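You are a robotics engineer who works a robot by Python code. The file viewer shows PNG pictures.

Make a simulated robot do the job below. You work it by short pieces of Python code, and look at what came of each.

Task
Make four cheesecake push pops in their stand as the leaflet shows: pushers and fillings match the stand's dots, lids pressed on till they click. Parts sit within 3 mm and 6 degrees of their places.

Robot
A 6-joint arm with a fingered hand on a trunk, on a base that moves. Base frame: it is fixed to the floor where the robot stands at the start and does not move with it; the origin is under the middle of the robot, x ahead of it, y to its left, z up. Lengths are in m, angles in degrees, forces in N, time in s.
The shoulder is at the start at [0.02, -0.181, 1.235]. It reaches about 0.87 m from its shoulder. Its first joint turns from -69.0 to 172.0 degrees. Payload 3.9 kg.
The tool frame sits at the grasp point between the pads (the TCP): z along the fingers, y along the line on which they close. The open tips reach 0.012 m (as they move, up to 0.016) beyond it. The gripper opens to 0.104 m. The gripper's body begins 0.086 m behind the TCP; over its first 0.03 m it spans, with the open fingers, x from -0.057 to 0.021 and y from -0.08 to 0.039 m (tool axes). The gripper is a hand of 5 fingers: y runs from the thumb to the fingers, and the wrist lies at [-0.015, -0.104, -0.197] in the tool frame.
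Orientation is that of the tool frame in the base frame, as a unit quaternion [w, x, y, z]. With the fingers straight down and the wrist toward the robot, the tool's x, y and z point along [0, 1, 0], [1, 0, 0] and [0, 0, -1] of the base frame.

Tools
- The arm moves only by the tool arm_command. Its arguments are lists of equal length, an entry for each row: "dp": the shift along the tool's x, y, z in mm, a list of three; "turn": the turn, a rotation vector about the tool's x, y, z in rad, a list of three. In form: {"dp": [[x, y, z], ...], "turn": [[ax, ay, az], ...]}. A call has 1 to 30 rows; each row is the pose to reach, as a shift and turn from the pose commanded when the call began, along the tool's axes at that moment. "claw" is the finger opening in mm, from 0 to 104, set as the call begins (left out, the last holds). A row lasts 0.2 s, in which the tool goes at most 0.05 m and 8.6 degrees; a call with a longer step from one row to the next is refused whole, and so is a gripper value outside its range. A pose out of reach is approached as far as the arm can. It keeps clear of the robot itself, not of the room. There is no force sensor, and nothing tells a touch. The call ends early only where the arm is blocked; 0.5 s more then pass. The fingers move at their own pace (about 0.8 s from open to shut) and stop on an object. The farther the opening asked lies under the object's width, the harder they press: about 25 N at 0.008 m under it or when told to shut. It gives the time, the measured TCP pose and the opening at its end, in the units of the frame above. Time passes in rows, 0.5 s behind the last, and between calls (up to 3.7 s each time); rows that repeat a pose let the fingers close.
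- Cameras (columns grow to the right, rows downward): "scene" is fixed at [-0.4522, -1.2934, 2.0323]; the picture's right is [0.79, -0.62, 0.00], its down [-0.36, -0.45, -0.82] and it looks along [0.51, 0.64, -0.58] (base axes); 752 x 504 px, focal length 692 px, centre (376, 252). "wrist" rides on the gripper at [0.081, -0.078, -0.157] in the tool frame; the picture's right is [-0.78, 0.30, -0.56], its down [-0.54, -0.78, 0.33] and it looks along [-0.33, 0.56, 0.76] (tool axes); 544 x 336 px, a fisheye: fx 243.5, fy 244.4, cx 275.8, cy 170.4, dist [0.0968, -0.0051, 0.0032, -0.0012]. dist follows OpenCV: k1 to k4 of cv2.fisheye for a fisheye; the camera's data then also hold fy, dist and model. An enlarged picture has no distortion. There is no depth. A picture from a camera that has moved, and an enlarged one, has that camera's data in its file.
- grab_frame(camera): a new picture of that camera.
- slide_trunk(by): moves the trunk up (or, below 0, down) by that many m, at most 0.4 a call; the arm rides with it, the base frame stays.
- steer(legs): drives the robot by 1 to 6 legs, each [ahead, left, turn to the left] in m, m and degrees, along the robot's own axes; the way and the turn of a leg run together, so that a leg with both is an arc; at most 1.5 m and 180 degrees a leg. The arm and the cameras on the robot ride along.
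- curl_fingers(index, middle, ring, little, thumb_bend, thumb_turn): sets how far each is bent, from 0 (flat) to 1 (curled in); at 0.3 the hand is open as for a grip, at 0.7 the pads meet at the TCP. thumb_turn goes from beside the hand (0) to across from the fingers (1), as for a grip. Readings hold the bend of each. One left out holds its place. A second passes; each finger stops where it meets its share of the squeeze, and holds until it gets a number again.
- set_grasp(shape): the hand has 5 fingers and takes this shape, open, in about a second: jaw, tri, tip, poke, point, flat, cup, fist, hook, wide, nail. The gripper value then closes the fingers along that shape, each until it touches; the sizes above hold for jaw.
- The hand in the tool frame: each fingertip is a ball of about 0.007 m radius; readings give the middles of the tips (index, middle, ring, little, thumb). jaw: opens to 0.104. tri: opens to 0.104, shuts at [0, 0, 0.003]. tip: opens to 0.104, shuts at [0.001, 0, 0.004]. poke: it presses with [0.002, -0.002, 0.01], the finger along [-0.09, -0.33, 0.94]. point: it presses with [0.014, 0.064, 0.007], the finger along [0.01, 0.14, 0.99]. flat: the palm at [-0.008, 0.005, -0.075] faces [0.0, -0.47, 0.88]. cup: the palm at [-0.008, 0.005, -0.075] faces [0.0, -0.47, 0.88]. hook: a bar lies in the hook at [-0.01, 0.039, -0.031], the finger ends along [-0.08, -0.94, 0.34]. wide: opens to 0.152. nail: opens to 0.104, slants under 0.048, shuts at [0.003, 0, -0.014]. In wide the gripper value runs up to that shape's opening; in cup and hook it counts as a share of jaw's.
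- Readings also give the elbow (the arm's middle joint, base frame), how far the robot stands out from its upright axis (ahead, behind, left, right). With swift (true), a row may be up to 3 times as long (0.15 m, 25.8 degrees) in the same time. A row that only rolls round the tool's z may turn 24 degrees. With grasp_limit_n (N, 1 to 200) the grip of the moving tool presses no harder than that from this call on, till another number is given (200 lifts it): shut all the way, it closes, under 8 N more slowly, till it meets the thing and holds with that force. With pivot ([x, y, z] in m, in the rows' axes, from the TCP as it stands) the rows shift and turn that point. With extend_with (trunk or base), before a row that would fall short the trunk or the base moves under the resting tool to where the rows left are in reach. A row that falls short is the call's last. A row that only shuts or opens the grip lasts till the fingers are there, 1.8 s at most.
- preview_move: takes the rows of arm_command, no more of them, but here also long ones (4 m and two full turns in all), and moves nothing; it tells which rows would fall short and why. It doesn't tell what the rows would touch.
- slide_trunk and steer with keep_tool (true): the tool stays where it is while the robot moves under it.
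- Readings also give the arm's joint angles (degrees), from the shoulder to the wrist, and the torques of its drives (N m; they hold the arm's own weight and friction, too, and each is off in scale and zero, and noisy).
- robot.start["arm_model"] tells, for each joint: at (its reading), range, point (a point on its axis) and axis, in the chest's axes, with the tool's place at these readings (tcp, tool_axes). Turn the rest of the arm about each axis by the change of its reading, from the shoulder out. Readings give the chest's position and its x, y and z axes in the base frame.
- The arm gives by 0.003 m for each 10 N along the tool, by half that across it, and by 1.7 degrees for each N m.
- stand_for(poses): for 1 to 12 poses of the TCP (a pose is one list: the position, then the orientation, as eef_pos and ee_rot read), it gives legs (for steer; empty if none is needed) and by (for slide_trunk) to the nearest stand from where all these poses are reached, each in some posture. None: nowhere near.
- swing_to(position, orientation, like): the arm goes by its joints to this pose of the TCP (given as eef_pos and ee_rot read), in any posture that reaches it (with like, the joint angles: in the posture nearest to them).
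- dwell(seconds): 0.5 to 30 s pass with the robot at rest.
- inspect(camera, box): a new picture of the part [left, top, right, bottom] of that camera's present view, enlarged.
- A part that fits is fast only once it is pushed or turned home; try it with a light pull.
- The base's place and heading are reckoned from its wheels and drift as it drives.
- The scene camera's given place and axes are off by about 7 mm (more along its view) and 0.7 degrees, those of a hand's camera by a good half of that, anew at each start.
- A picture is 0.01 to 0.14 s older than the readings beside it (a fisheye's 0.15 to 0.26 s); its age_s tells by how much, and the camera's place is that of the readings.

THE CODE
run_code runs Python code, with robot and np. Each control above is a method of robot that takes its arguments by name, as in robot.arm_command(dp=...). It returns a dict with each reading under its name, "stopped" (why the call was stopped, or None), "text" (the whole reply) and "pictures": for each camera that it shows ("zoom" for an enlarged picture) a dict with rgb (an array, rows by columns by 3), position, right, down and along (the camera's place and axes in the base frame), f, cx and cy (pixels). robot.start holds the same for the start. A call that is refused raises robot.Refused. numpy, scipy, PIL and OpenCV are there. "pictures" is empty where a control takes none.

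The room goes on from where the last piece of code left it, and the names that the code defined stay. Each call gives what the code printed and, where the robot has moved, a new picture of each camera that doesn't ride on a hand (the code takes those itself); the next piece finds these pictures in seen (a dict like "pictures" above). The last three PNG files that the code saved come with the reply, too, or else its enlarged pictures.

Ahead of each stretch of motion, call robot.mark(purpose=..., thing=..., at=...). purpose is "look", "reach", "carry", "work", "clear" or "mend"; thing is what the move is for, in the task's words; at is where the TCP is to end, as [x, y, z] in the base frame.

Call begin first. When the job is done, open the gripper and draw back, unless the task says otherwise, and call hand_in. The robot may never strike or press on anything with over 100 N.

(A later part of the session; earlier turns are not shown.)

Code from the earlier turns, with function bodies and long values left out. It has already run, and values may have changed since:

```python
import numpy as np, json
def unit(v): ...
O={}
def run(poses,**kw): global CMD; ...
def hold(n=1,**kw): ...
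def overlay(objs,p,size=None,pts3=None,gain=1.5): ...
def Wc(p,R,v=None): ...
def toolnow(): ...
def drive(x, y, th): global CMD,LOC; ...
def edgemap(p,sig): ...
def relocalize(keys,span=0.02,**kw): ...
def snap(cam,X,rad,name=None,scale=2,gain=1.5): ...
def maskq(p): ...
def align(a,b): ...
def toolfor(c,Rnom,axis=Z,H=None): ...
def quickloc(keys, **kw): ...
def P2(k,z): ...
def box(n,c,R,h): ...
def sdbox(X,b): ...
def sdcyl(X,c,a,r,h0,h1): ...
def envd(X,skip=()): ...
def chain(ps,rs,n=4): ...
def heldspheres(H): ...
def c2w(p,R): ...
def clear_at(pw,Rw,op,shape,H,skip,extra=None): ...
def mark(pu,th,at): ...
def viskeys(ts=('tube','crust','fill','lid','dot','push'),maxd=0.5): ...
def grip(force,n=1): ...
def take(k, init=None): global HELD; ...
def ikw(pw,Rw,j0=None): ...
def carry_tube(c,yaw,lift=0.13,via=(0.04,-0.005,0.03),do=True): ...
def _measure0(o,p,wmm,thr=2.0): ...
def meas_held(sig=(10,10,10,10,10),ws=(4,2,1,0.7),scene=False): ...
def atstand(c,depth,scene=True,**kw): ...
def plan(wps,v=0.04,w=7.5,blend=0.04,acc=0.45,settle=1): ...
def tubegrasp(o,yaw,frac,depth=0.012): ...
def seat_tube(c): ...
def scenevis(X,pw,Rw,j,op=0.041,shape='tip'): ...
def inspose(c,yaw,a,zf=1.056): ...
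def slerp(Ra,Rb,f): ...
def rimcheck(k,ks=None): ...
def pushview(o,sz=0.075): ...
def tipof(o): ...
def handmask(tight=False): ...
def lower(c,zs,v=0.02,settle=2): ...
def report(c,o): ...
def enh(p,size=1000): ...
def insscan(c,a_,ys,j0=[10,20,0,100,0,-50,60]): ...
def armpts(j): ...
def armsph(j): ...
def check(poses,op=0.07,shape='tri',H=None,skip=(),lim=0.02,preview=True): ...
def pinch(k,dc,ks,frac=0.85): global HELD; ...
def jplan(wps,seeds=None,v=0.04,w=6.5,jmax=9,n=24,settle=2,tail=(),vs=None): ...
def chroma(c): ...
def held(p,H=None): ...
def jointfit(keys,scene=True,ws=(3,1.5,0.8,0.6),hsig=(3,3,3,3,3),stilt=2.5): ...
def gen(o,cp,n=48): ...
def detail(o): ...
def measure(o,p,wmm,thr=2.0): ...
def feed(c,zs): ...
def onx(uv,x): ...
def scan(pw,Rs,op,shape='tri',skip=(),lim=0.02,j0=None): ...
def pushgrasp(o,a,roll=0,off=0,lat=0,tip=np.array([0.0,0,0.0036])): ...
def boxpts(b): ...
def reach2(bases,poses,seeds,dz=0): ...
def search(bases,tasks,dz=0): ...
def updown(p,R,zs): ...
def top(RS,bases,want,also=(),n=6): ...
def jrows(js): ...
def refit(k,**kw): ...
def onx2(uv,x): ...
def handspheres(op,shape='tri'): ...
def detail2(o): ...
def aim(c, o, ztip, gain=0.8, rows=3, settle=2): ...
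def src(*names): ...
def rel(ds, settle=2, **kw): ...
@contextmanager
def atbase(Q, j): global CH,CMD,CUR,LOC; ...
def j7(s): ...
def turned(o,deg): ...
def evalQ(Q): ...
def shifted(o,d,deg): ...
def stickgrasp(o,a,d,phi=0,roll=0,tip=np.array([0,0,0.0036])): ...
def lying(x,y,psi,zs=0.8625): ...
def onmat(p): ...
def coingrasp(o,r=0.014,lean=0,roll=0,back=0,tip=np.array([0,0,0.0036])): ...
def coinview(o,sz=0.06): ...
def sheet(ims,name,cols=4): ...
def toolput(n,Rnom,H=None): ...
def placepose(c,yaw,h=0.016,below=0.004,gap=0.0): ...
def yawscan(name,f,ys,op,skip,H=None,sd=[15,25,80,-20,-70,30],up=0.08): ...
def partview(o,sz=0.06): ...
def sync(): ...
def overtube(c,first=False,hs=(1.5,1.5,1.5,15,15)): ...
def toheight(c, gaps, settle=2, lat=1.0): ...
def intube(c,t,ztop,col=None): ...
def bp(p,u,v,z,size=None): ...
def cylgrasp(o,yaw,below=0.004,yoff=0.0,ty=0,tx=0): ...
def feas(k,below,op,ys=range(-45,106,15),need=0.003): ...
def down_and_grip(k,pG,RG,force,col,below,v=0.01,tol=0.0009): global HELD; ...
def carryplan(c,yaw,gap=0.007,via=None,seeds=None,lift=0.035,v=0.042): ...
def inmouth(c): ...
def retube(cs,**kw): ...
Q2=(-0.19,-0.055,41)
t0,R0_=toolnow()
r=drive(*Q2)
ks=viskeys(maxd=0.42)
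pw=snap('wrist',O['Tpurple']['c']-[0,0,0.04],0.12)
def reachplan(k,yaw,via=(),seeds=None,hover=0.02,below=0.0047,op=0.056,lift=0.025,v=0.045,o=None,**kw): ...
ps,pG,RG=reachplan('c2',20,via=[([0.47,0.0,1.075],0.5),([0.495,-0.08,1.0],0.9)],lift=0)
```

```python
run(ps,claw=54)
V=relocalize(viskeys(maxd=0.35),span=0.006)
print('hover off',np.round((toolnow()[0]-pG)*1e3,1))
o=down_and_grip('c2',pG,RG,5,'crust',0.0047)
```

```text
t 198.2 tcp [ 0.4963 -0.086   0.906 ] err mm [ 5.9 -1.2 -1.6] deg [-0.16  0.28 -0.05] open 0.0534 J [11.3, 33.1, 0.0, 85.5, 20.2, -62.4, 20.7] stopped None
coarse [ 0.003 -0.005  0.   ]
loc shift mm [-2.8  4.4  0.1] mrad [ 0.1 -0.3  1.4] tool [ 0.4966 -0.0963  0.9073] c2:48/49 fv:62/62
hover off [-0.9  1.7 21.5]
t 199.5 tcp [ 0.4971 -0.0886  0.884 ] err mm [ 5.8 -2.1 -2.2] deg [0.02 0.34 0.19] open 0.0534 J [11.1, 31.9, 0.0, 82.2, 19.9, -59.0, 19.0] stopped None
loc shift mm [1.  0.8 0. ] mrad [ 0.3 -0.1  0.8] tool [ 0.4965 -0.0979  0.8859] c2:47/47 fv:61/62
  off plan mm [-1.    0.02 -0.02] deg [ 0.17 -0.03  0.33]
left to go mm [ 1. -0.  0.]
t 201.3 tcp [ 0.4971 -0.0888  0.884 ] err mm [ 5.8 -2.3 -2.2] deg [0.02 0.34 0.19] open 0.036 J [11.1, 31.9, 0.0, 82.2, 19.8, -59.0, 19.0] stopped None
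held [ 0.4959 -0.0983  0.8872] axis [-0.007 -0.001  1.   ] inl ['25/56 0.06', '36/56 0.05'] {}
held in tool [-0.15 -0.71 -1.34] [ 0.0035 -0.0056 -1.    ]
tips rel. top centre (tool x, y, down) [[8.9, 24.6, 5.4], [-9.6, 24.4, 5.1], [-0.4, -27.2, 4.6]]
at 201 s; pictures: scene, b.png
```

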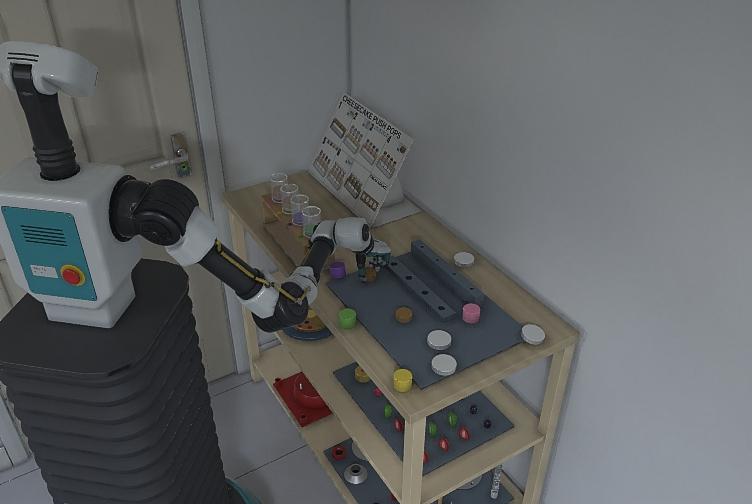

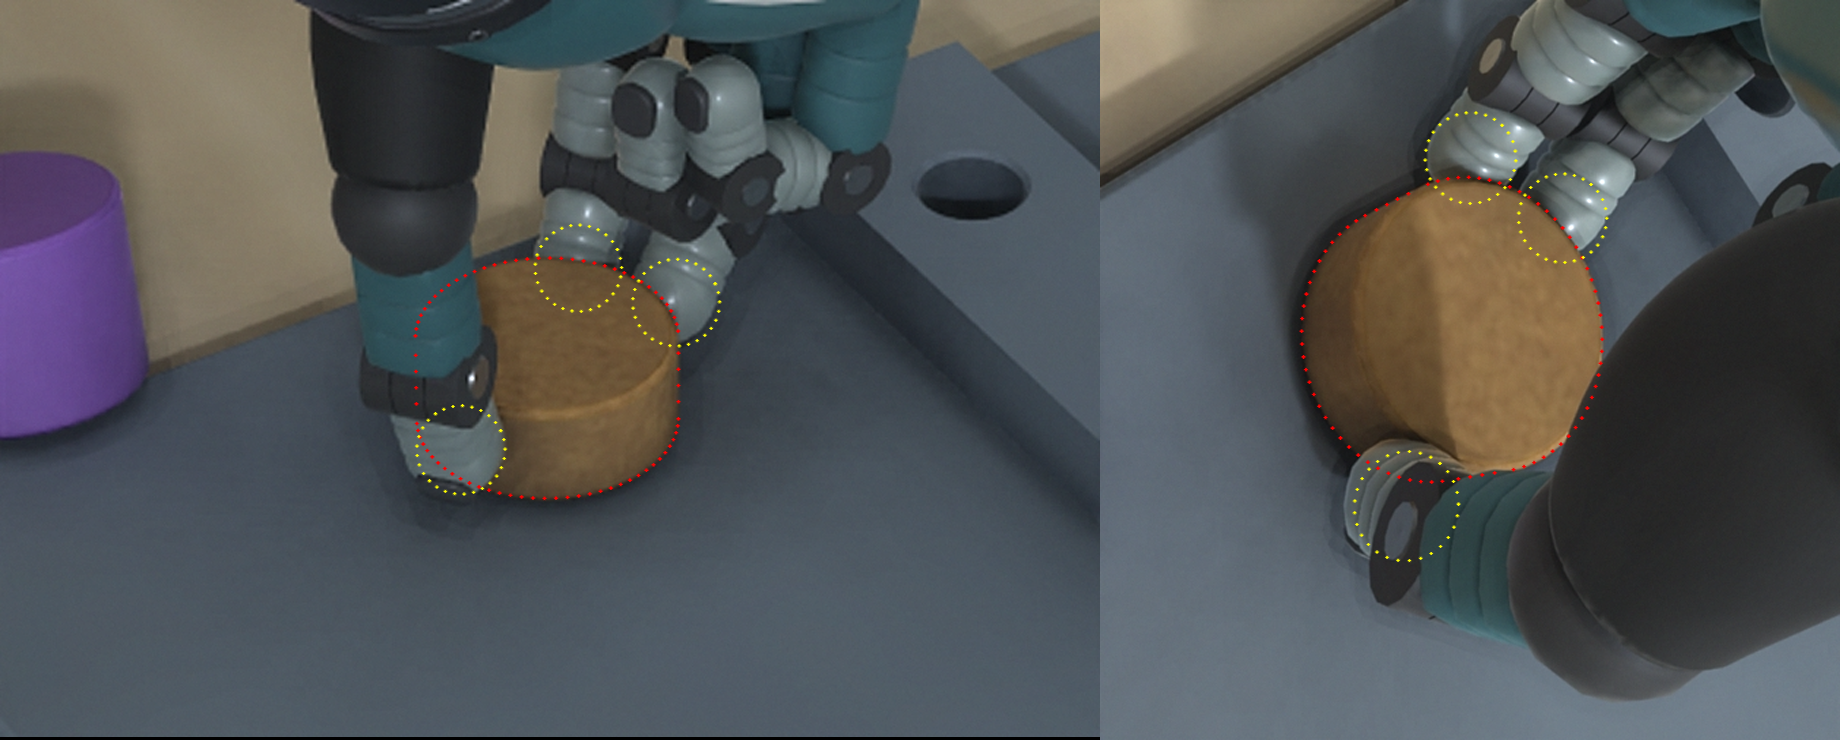

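```python
ps,pI,RI=carryplan('purple',25,gap=0.006,via=[([0.49,-0.06,1.02],0.3),([0.455,0.05,1.085],0.8)])
```

```text
rows 16 ik err 0.0 margin 19 max step [5. 7. 4. 6. 8. 3.] end [ 37.   1.  90.  -8. -91.  13.]
  near: {'lowbar': '22mm middle r0', 'Tyellow': '22mm index r13', 'Tpurple': '6mm held r13', 'Tgreen': '20mm held r7'}
   every row is in reach
at 201 s; pictures: scene
```

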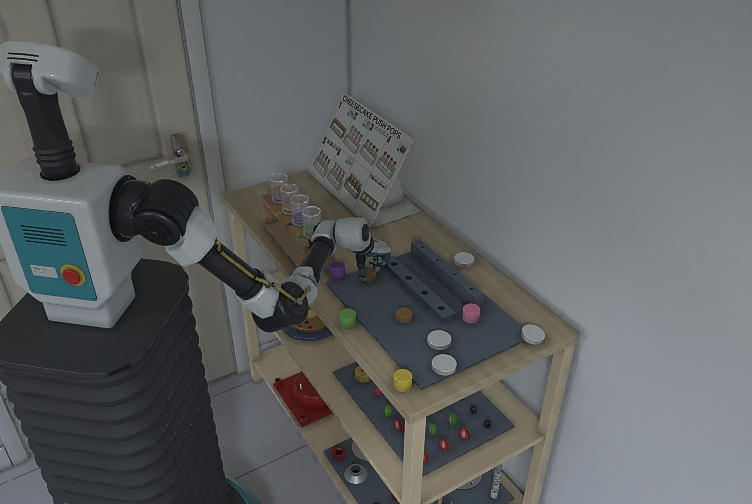

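```python
mark('carry','crust',pI-[0,0,0.01])
run(ps);o,d=overtube('purple',True,hs=(1.5,1.5,1.5,10,10))
```

```text
t 204.6 tcp [0.4274 0.1373 1.0585] err mm [ 5.8 -1.3 -3.5] deg [-0.32  0.21  0.17] open 0.0346 J [36.6, 0.9, 0.0, 89.6, -8.6, -90.6, 12.6] stopped None
coarse [0.002 0.002 0.   ]
loc shift mm [-0.4 -1.6  1.6] mrad [-1.9  0.7  0.4] tool [0.4311 0.1289 1.0612] fv:16/25 dpink:24/24 dyellow:24/24 dpurple:24/24 dgreen:24/24 Tpink:79/83 Tyellow:76/83 Tpurple:51/60 Tgreen:61/68
  off plan mm [ 0.   -0.03 -0.01] deg [ 0.01 -0.01  0.  ]
joint: tool [0.4311 0.1288 1.0612] fv:15/24(0.24) dpink:24/24(0.06) dyellow:24/24(0.04) dpurple:24/24(0.03) dgreen:24/24(0.10) Tpink:79/84(0.04) Tyellow:78/83(0.06) Tpurple:52/59(0.11) Tgreen:60/69(0.07) held:28/28(0.07) held:38/38(0.06)
  held in tool [-0.66 -0.52  0.18] [ 0.0283 -0.0215 -0.9994] world axis [-0.0255  0.0236  0.9994]
bottom - rim top (mm) [ 1.66 -0.19  4.01] tilt deg [-1.5  1.4]
at 205 s; pictures: scene, b.png
```

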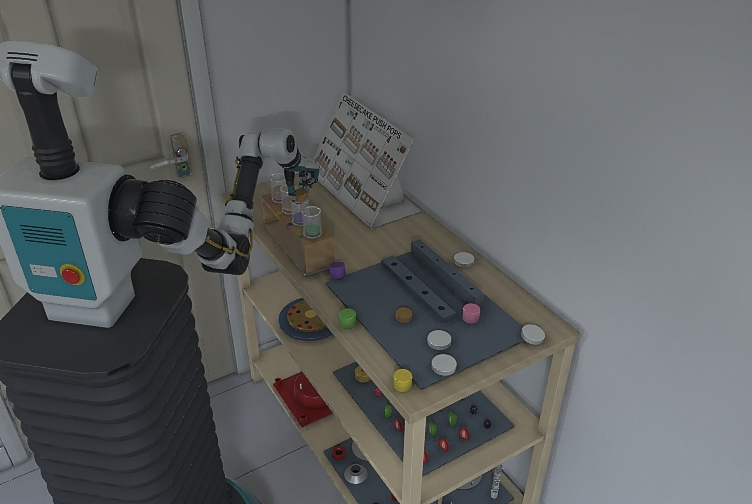

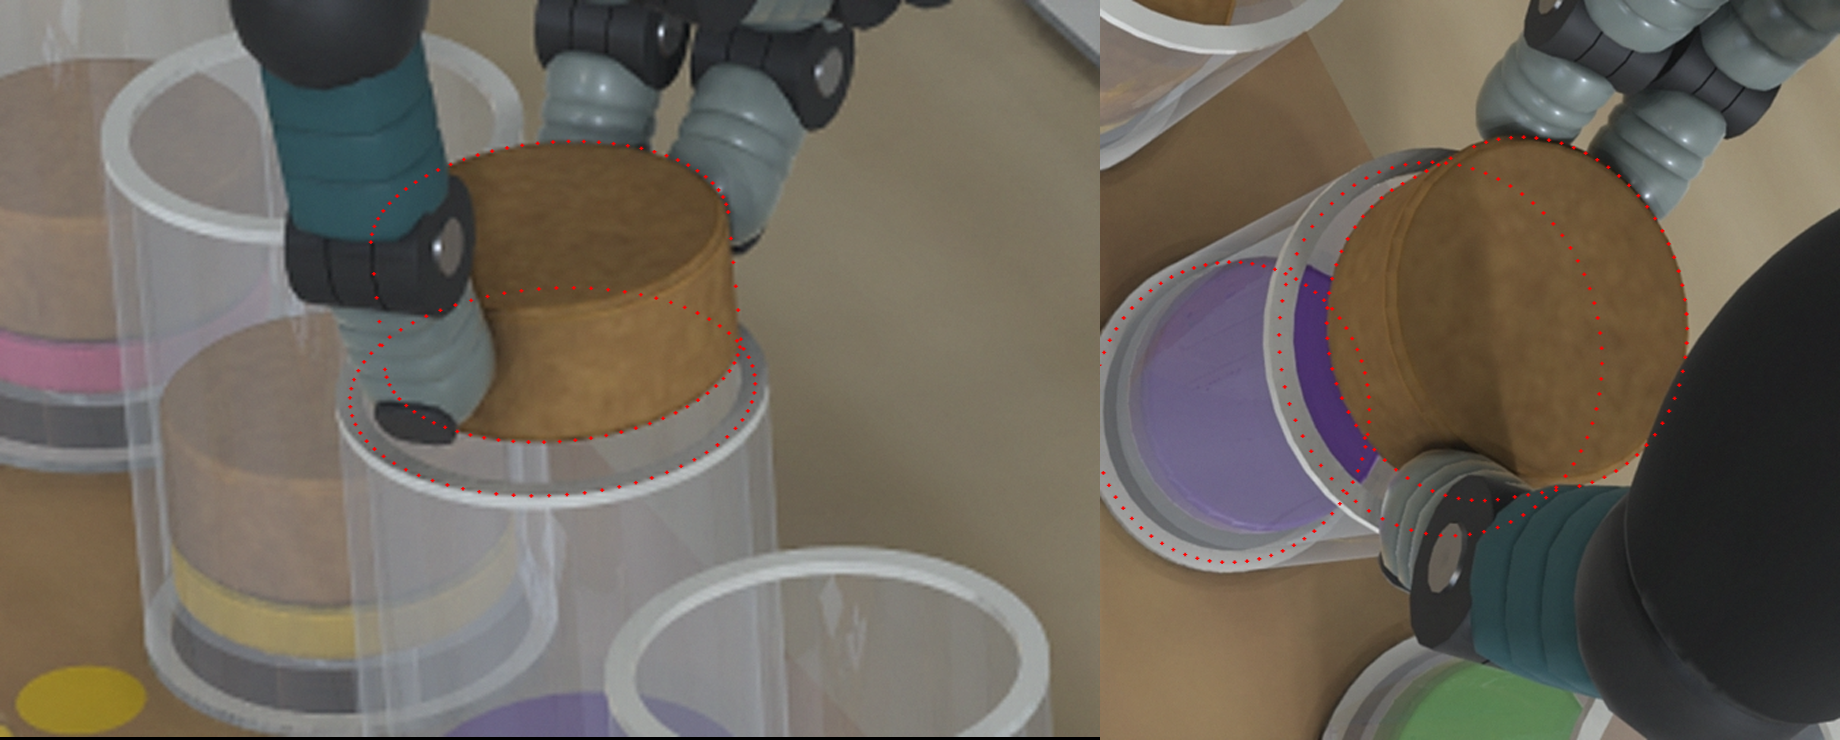

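```python
toheight('purple',[0.003,0.0015],lat=0.8)
o,d=overtube('purple',hs=(1,1,1,8,8))
```

```text
t 205.8 tcp [0.4274 0.1373 1.0563] err mm [ 6.7 -1.1 -3.2] deg [-0.3   0.45  0.07] open 0.0346 J [36.6, 2.0, 0.0, 89.5, -5.9, -91.1, 13.7] stopped None
  off plan mm [ 0.46 -0.05 -0.25] deg [-0.03  0.18  0.04]
joint: tool [0.4306 0.1286 1.0584] fv:16/22(0.23) dpink:24/24(0.04) dyellow:24/24(0.04) dpurple:24/24(0.04) dgreen:24/24(0.09) Tpink:84/84(0.06) Tyellow:76/79(0.04) Tpurple:54/58(0.10) Tgreen:59/61(0.03) held:28/28(0.05) held:37/37(0.06)
  held in tool [-0.7  -0.39  0.33] [ 0.0276 -0.0197 -0.9994] world axis [0.005  0.0006 1.    ]
bottom - rim top (mm) [ 0.83 -0.07  1.1 ] tilt deg [0.3 0. ]
at 206 s; pictures: scene, b.png
```

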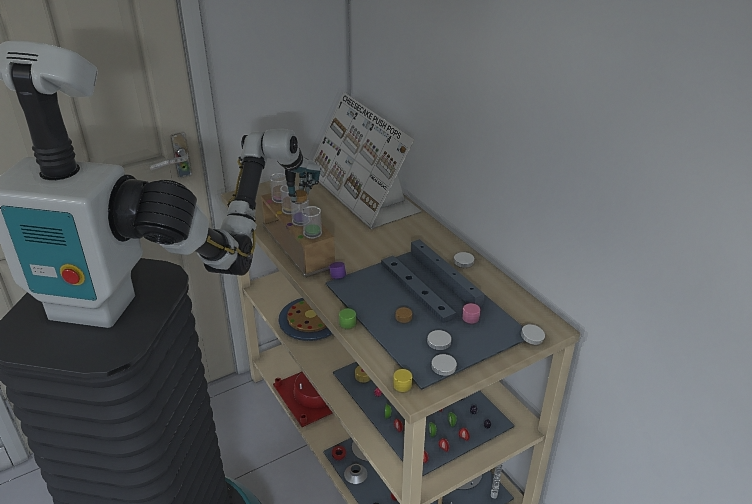

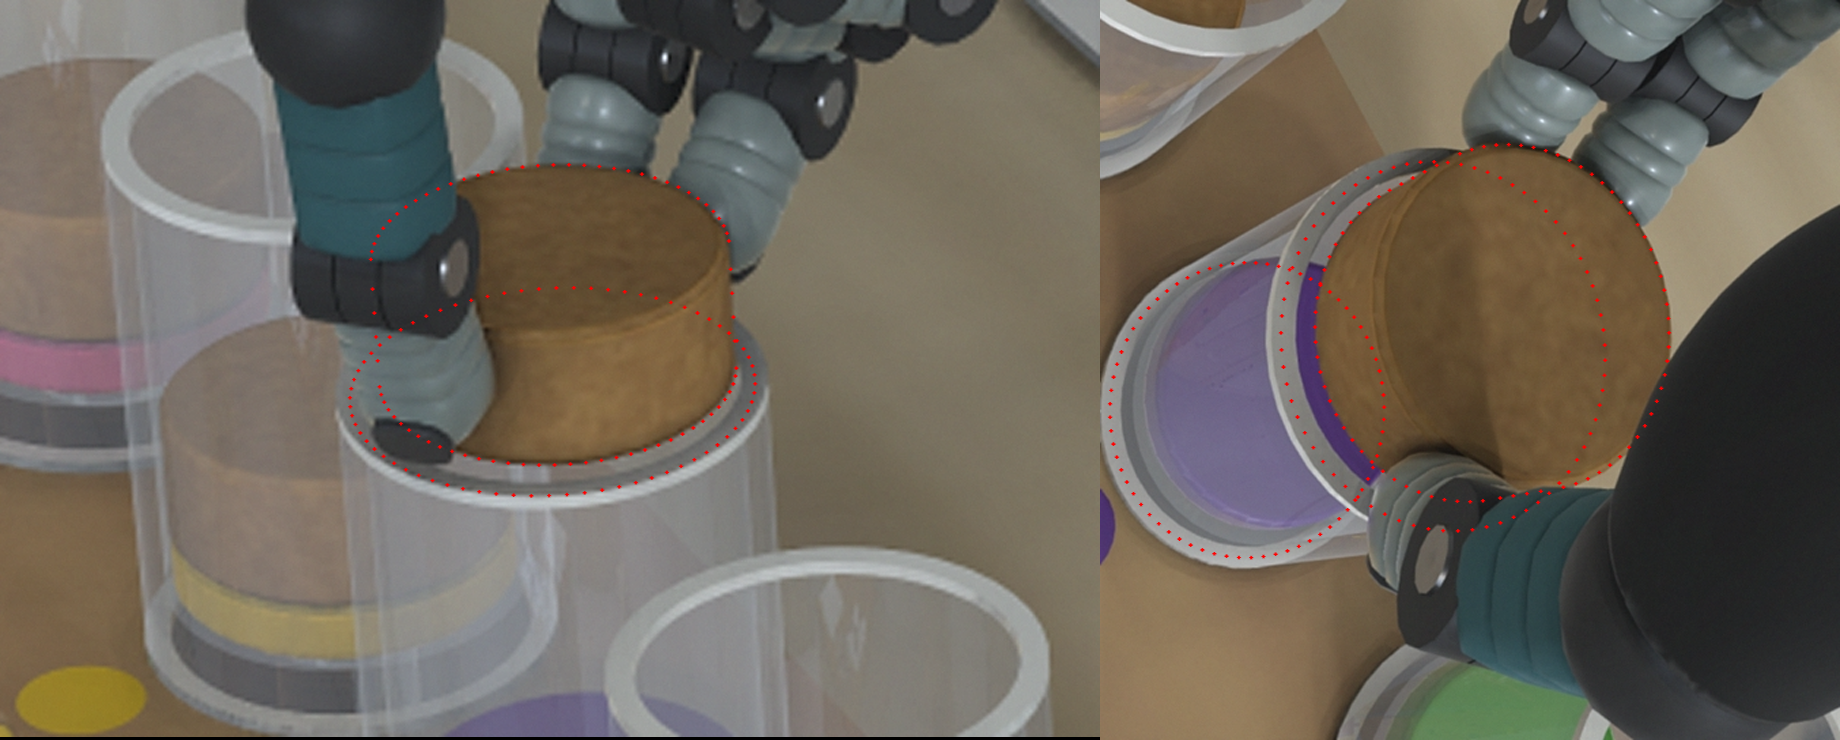

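```python
rel([[-0.0006,0,-0.002],[-0.0006,0,-0.0053]],settle=2);inmouth('purple')
```

```text
t 206.9 tcp [0.4245 0.1378 1.0512] err mm [ 4.4 -0.6 -3. ] deg [-0.26  0.29  0.16] open 0.0346 J [36.0, 1.9, 0.0, 89.5, -6.0, -90.6, 13.7] stopped None
loc shift mm [0.2 0.6 0.4] mrad [-0.8  0.7 -1.5] tool [0.4295 0.1282 1.0531] fv:15/25 dpink:24/24 dyellow:24/24 dpurple:24/24 dgreen:24/24 Tpink:80/82 Tyellow:80/84 Tpurple:48/53 Tgreen:59/62
  off plan mm [-0.54 -0.39 -0.05] deg [-0.   -0.04 -0.01]
bottom - rim top (mm) [-0.3  -0.46 -4.26]
at 207 s; pictures: scene, b.png
```

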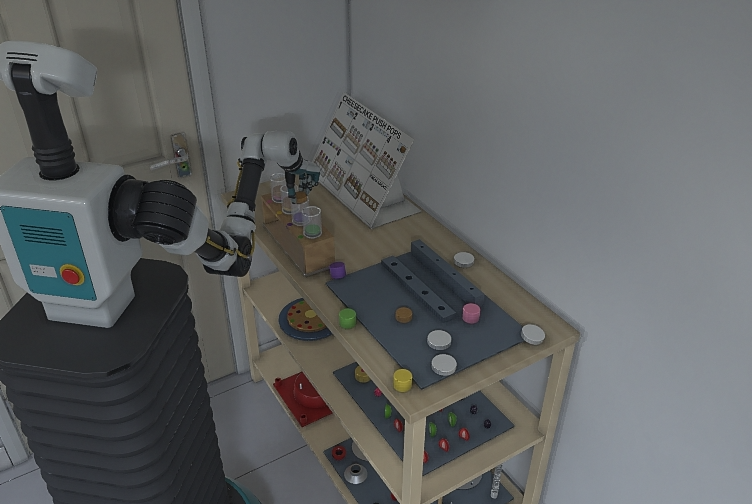

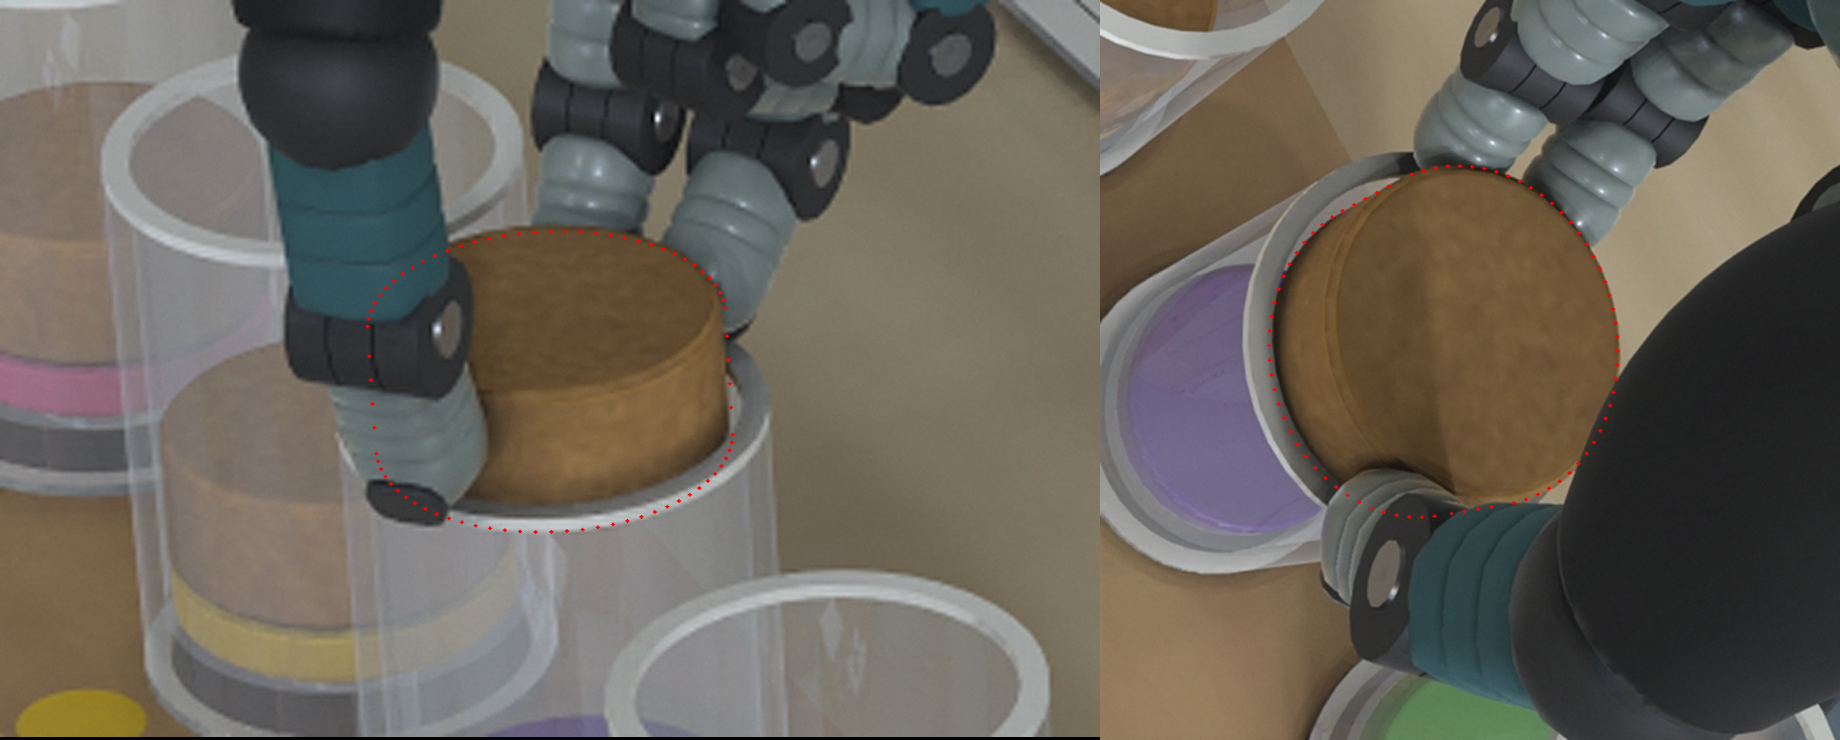

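```python
mark('clear','crust',toolnow()[0])
hold(2,claw=54);HELD=None
o=intube('purple','crust',1.001,'crust')
yawscan('c1',lambda y:cylgrasp(O['c1'],y),[-45,-35,-25,55,62,70,78],0.054,('c1','table','mat'),up=0.06)
yawscan('green',lambda y:placepose('green',y),[20,30,45,60],0.056,('Tgreen',),up=0.03)
```

```text
t 208.5 tcp [0.4252 0.1363 1.0502] err mm [ 5.1 -2.1 -4. ] deg [-0.3   0.45  0.16] open 0.055 J [36.0, 1.9, 0.0, 89.5, -6.0, -90.6, 13.8] stopped None
loc shift mm [0.1 0.3 0.5] mrad [-1.7  0.3 -0.4] tool [0.4296 0.128  1.0526] fv:18/26 dpink:24/24 dyellow:24/24 dpurple:24/24 dgreen:24/24 Tpink:82/82 Tyellow:79/84 Tpurple:69/75 Tgreen:53/56
  off plan mm [ 0.1  -0.16 -0.49] deg [-0.08  0.04 -0.03]
crust [0.4303 0.1278 1.0018] axis [-0.004 -0.005  1.   ] inl ['33/56 0.08', '50/56 0.04'] {}
top z 1.0018 off axis [ 0.7 -0. ] tilt [-0.3 -0.3]
c1 -45 m28 [-5, 44, 87, 7, -80, 90] {} vis [8.]
c1 -35 m38 [-10, 48, 90, 10, -73, 85] {} vis [9.]
c1 -25 m36 [-15, 52, 92, 14, -64, 81] {} vis [12.]
c1 62 m23 [-13, 68, 72, 106, -45, -57] {} vis [-2.]
c1 70 m36 [-6, 66, 67, 105, -55, -67] {} vis [3.]
c1 78 m41 [2, 63, 61, 102, -65, -76] {} vis [7.]
green 20 m15 [27, 9, 103, -3, -95, 18] {} vis [9.]
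green 30 m16 [27, 13, 105, 6, -94, 12] {} vis [5.]
green 45 m18 [26, 19, 105, 21, -93, 2] {} vis [-3.]
green 60 m19 [27, 24, 103, 35, -92, -10] {'Tpurple': '9 index'} vis [-8.]
at 208 s; pictures: scene, b.png
```

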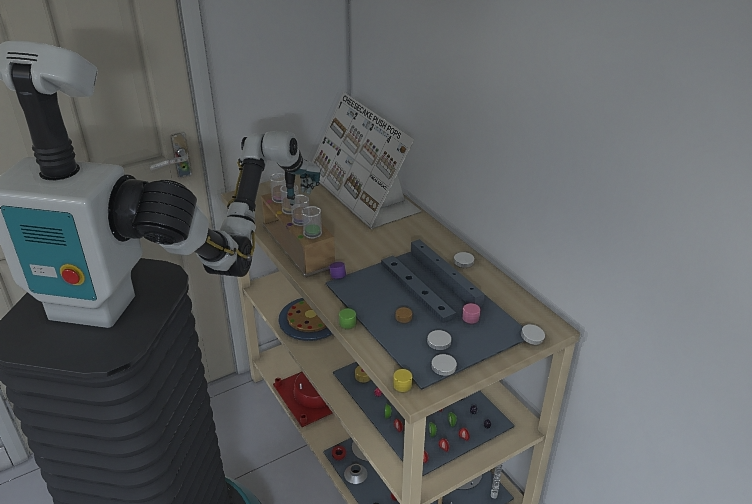

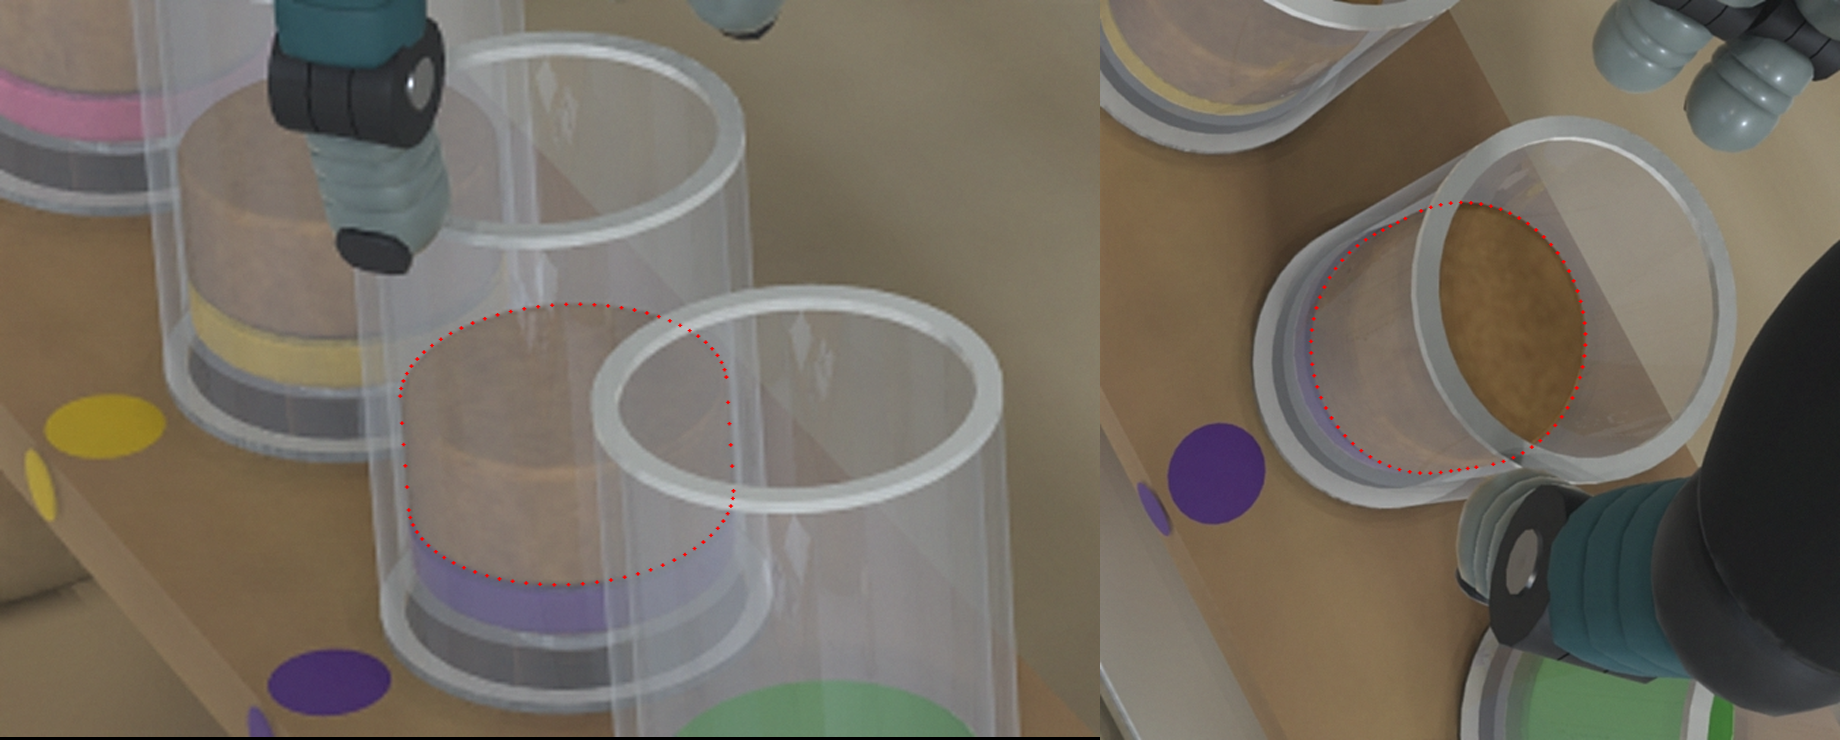

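```python
ps,pG,RG=reachplan('c1',-33,via=[([0.455,0.0,1.08],0.4),([0.47,-0.17,1.01],0.85)],op=0.054)
```

```text
rows 17 ik err 0.0 margin 15 max step [8. 6. 3. 4. 7. 8.] end [-13.  52.  94.  14. -73.  87.]
  near: {'c1': '13mm thumb r14', 'Tyellow': '19mm index r0', 'Tpurple': '8mm middle r0'}
   every row is in reach
at 208 s; pictures: scene
```

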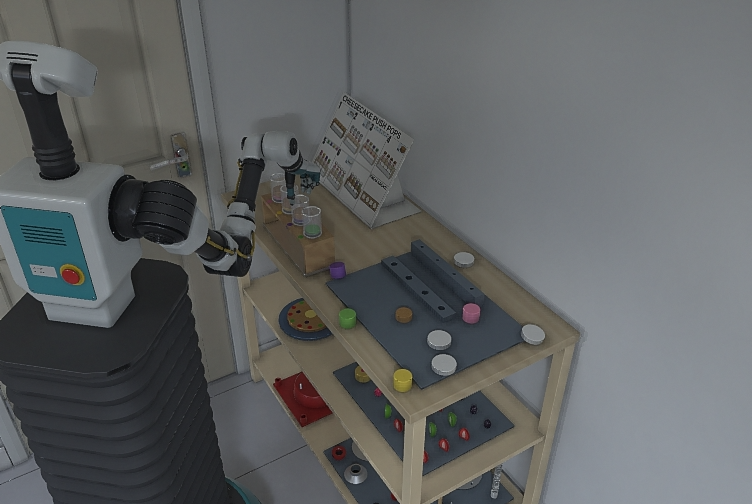

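```python
mark('reach','crust',pG)
run(ps)
V=relocalize(viskeys(maxd=0.35),span=0.006)
print('hover off',np.round((toolnow()[0]-pG)*1e3,1))
o=down_and_grip('c1',pG,RG,5,'crust',0.0047)
ps,pI,RI=carryplan('green',25,gap=0.006,via=[([0.465,-0.17,1.0],0.2),([0.44,-0.03,1.08],0.75)])
```

```text
t 212.6 tcp [ 0.4633 -0.2748  0.9037] err mm [ 6.5 -0.5 -3.6] deg [-0.17  0.35  0.18] open 0.055 J [-12.4, 51.9, 0.0, 94.0, 13.6, -73.9, 85.6] stopped None
coarse [0.001 0.001 0.   ]
loc shift mm [-2.5  0.2  1.3] mrad [-0.4 -0.1  2. ] tool [ 0.4593 -0.2842  0.9063] c1:54/54 fp:61/62
hover off [ 0.1  1.  20.5]
t 213.9 tcp [ 0.462  -0.2759  0.8854] err mm [ 5.3 -0.6 -1.4] deg [-0.   -0.06  0.37] open 0.055 J [-10.8, 48.4, 0.0, 90.6, 10.7, -71.9, 83.7] stopped None
loc shift mm [0.3 0.4 0.4] mrad [ 0.3  0.4 -0.1] tool [ 0.4594 -0.2845  0.8865] c1:48/48 fp:54/60
  off plan mm [0.16 0.72 0.79] deg [ 0.25 -0.27  0.2 ]
left to go mm [-0.2 -0.7 -0.8]
t 215.5 tcp [ 0.4621 -0.2755  0.885 ] err mm [ 5.4 -0.2 -1. ] deg [-0.28  0.44  0.37] open 0.0364 J [-10.2, 48.0, 0.0, 90.3, 10.5, -72.5, 83.0] stopped None
held [ 0.458  -0.2853  0.8874] axis [ 0.021 -0.012  1.   ] inl ['25/56 0.06', '41/56 0.11'] {}
held in tool [-1.44 -0.73 -1.7 ] [ 0.0003  0.0231 -0.9997]
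tips rel. top centre (tool x, y, down) [[10.4, 24.0, 6.0], [-7.0, 26.0, 6.0], [1.5, -27.6, 4.3]]
rows 18 ik err 0.0 margin 15 max step [6. 6. 3. 3. 5. 8.] end [ 28.  10. 104.   0. -95.  15.]
  near: {'Tpurple': '24mm index r15', 'Tgreen': '6mm held r15'}
   every row is in reach
at 215 s; pictures: scene, b.png
```

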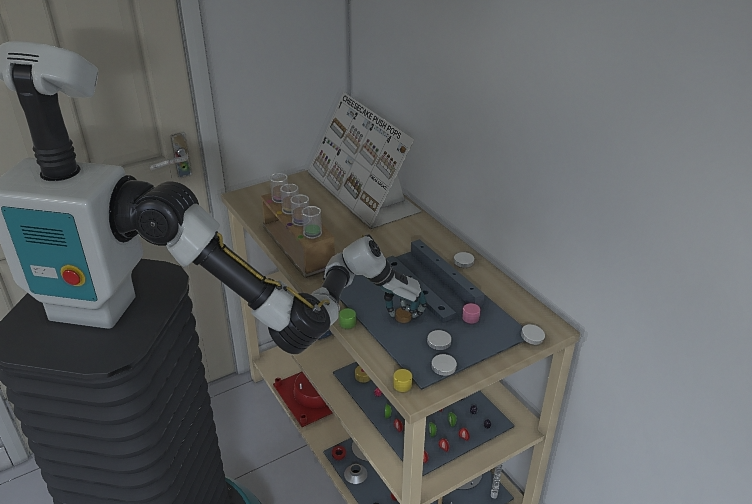

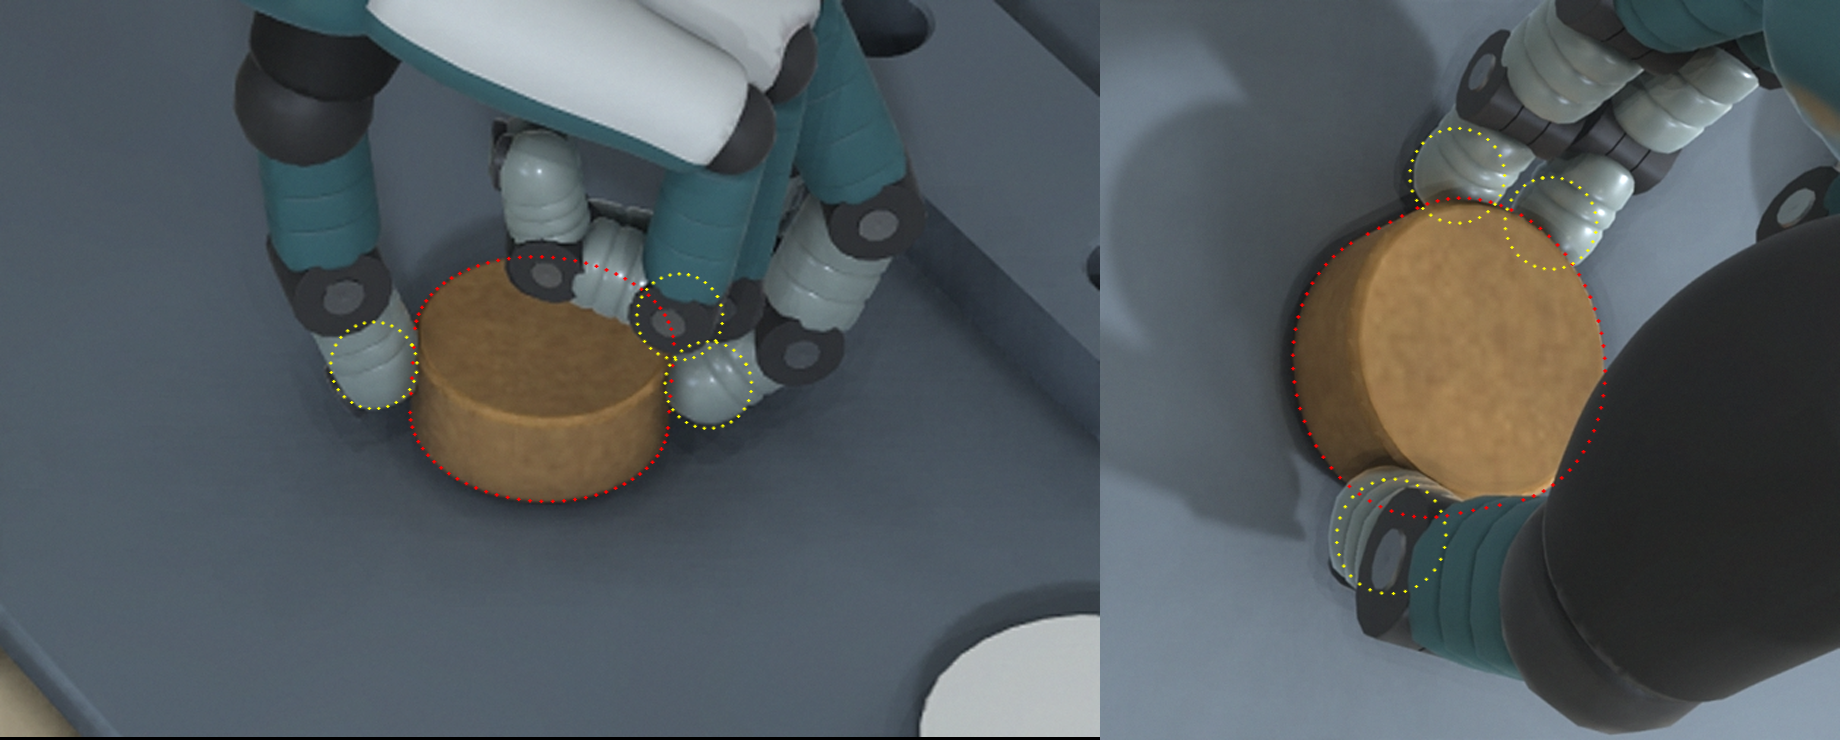

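```python
HELD['a']=unit([0.01,-0.012,-1]);HELD['c']=HELD['c']+[0,0,0.0013]
ps,pI,RI=carryplan('green',25,gap=0.005,via=[([0.465,-0.17,1.0],0.2),([0.44,-0.03,1.08],0.75)])
mark('carry','crust',pI-[0,0,0.009])
run(ps);o,d=overtube('green',True,hs=(1.5,1.5,1.5,10,10))
```

```text
rows 18 ik err 0.0 margin 14 max step [6. 6. 3. 3. 5. 8.] end [ 29.  11. 103.   2. -97.  15.]
  near: {'Tpurple': '24mm index r15', 'Tgreen': '5mm held r15'}
   every row is in reach
t 219.8 tcp [0.4188 0.0647 1.0588] err mm [ 7.2 -1.6 -3. ] deg [-0.04  0.21  0.15] open 0.0371 J [28.6, 11.0, 0.0, 103.0, 2.1, -96.6, 14.8] stopped None
coarse [-0.006  0.     0.   ]
loc shift mm [ 3.6 -0.1  0. ] mrad [-1.8 -0.6 -0.7] tool [0.4206 0.058  1.0602] fv:26/37 dpink:24/24 dyellow:24/24 dpurple:24/24 dgreen:24/24 Tpink:75/78 Tyellow:82/87 Tpurple:71/82 Tgreen:51/61
  off plan mm [ 0.01 -0.   -0.04] deg [ 0.   -0.01 -0.  ]
joint: tool [0.4205 0.058  1.0601] fv:26/32(0.14) dpink:24/24(0.05) dyellow:24/24(0.04) dpurple:24/24(0.06) dgreen:24/24(0.12) Tpink:75/77(0.07) Tyellow:83/86(0.10) Tpurple:73/79(0.16) Tgreen:52/61(0.10) held:23/24(0.10) held:38/38(0.06)
  held in tool [-2.69 -0.64 -0.47] [-0.0293 -0.014  -0.9995] world axis [ 0.0188 -0.0357  0.9992]
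bottom - rim top (mm) [ 1.33 -0.24  3.66] tilt deg [ 1.1 -2. ]
at 220 s; pictures: scene, b.png
```

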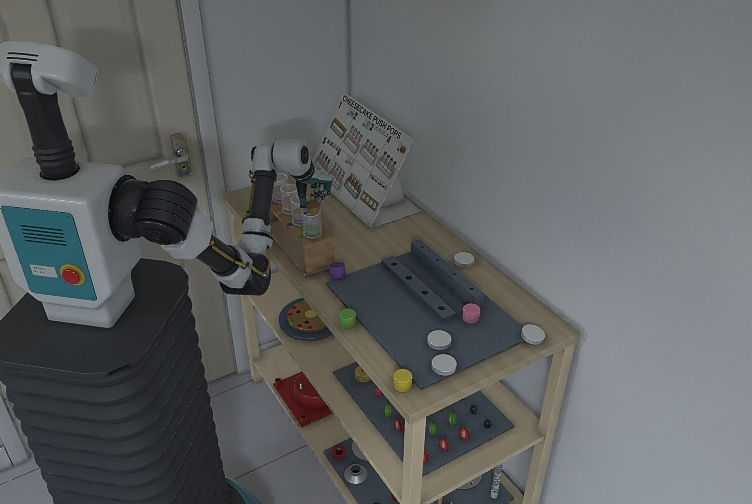

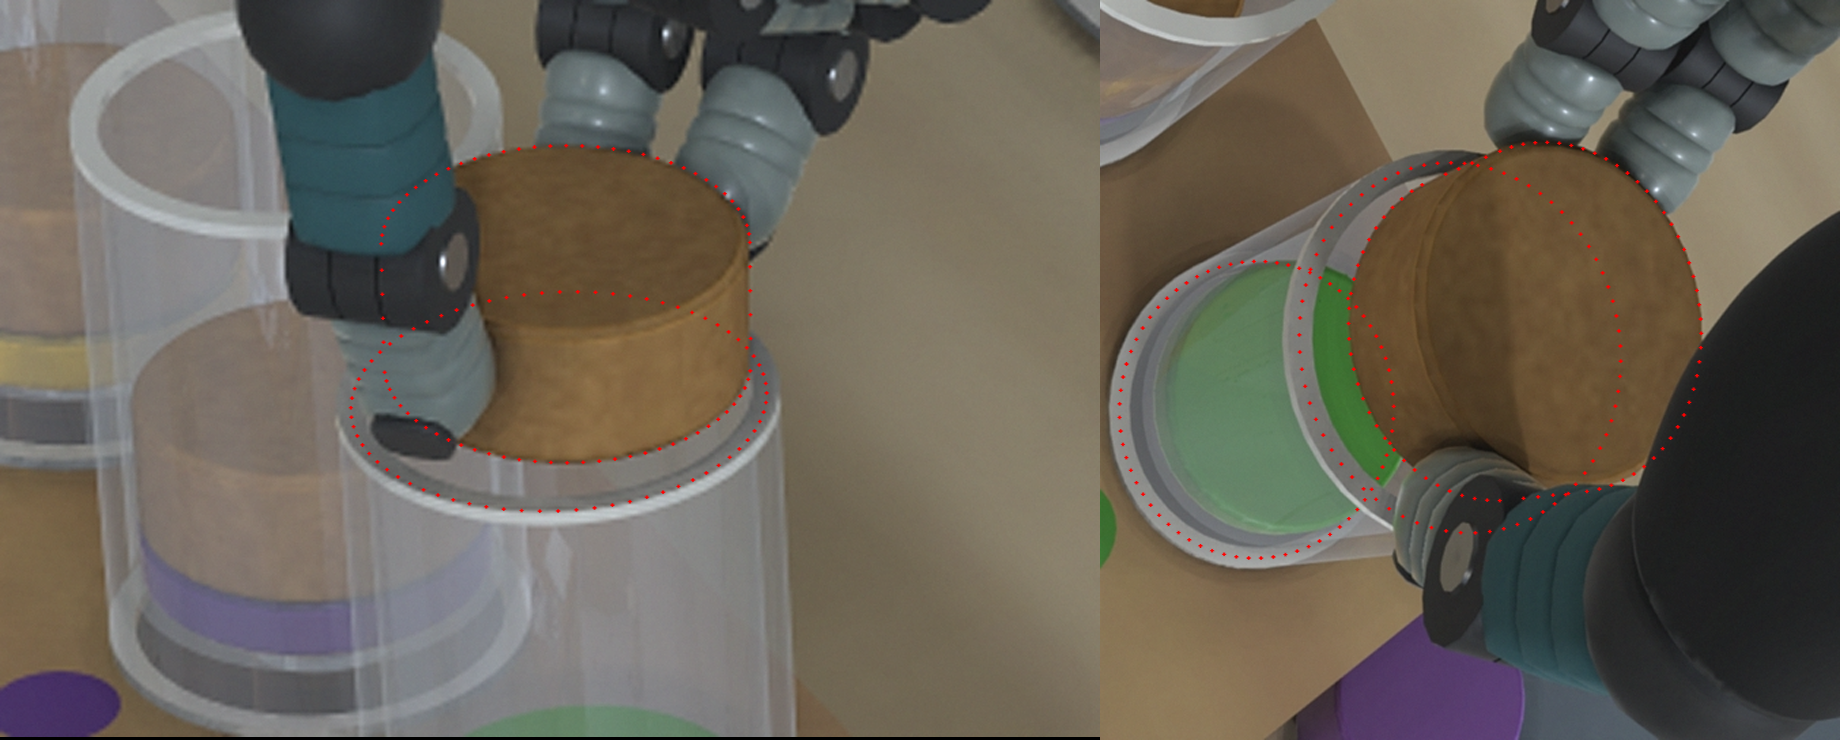

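```python
toheight('green',[0.003,0.0012,-0.0012,-0.0036],lat=0.9);inmouth('green')
```

```text
t 221.1 tcp [0.4159 0.0665 1.0521] err mm [ 5.9 -0.6 -2.4] deg [0.01 0.53 0.16] open 0.0371 J [28.3, 9.2, 0.0, 102.3, -1.5, -96.0, 13.0] stopped None
loc shift mm [-1.5 -0.2  0.8] mrad [-2.6  0.1  0.3] tool [0.4179 0.0571 1.0534] fv:22/31 dpink:24/24 dyellow:24/24 dpurple:24/24 dgreen:24/24 Tpink:71/76 Tyellow:80/81 Tpurple:75/83 Tgreen:45/54
  off plan mm [-1.1  -1.66  0.65] deg [ 0.01  0.25 -0.01]
bottom - rim top (mm) [-1.04 -1.68 -2.96]
at 221 s; pictures: scene, b.png
```

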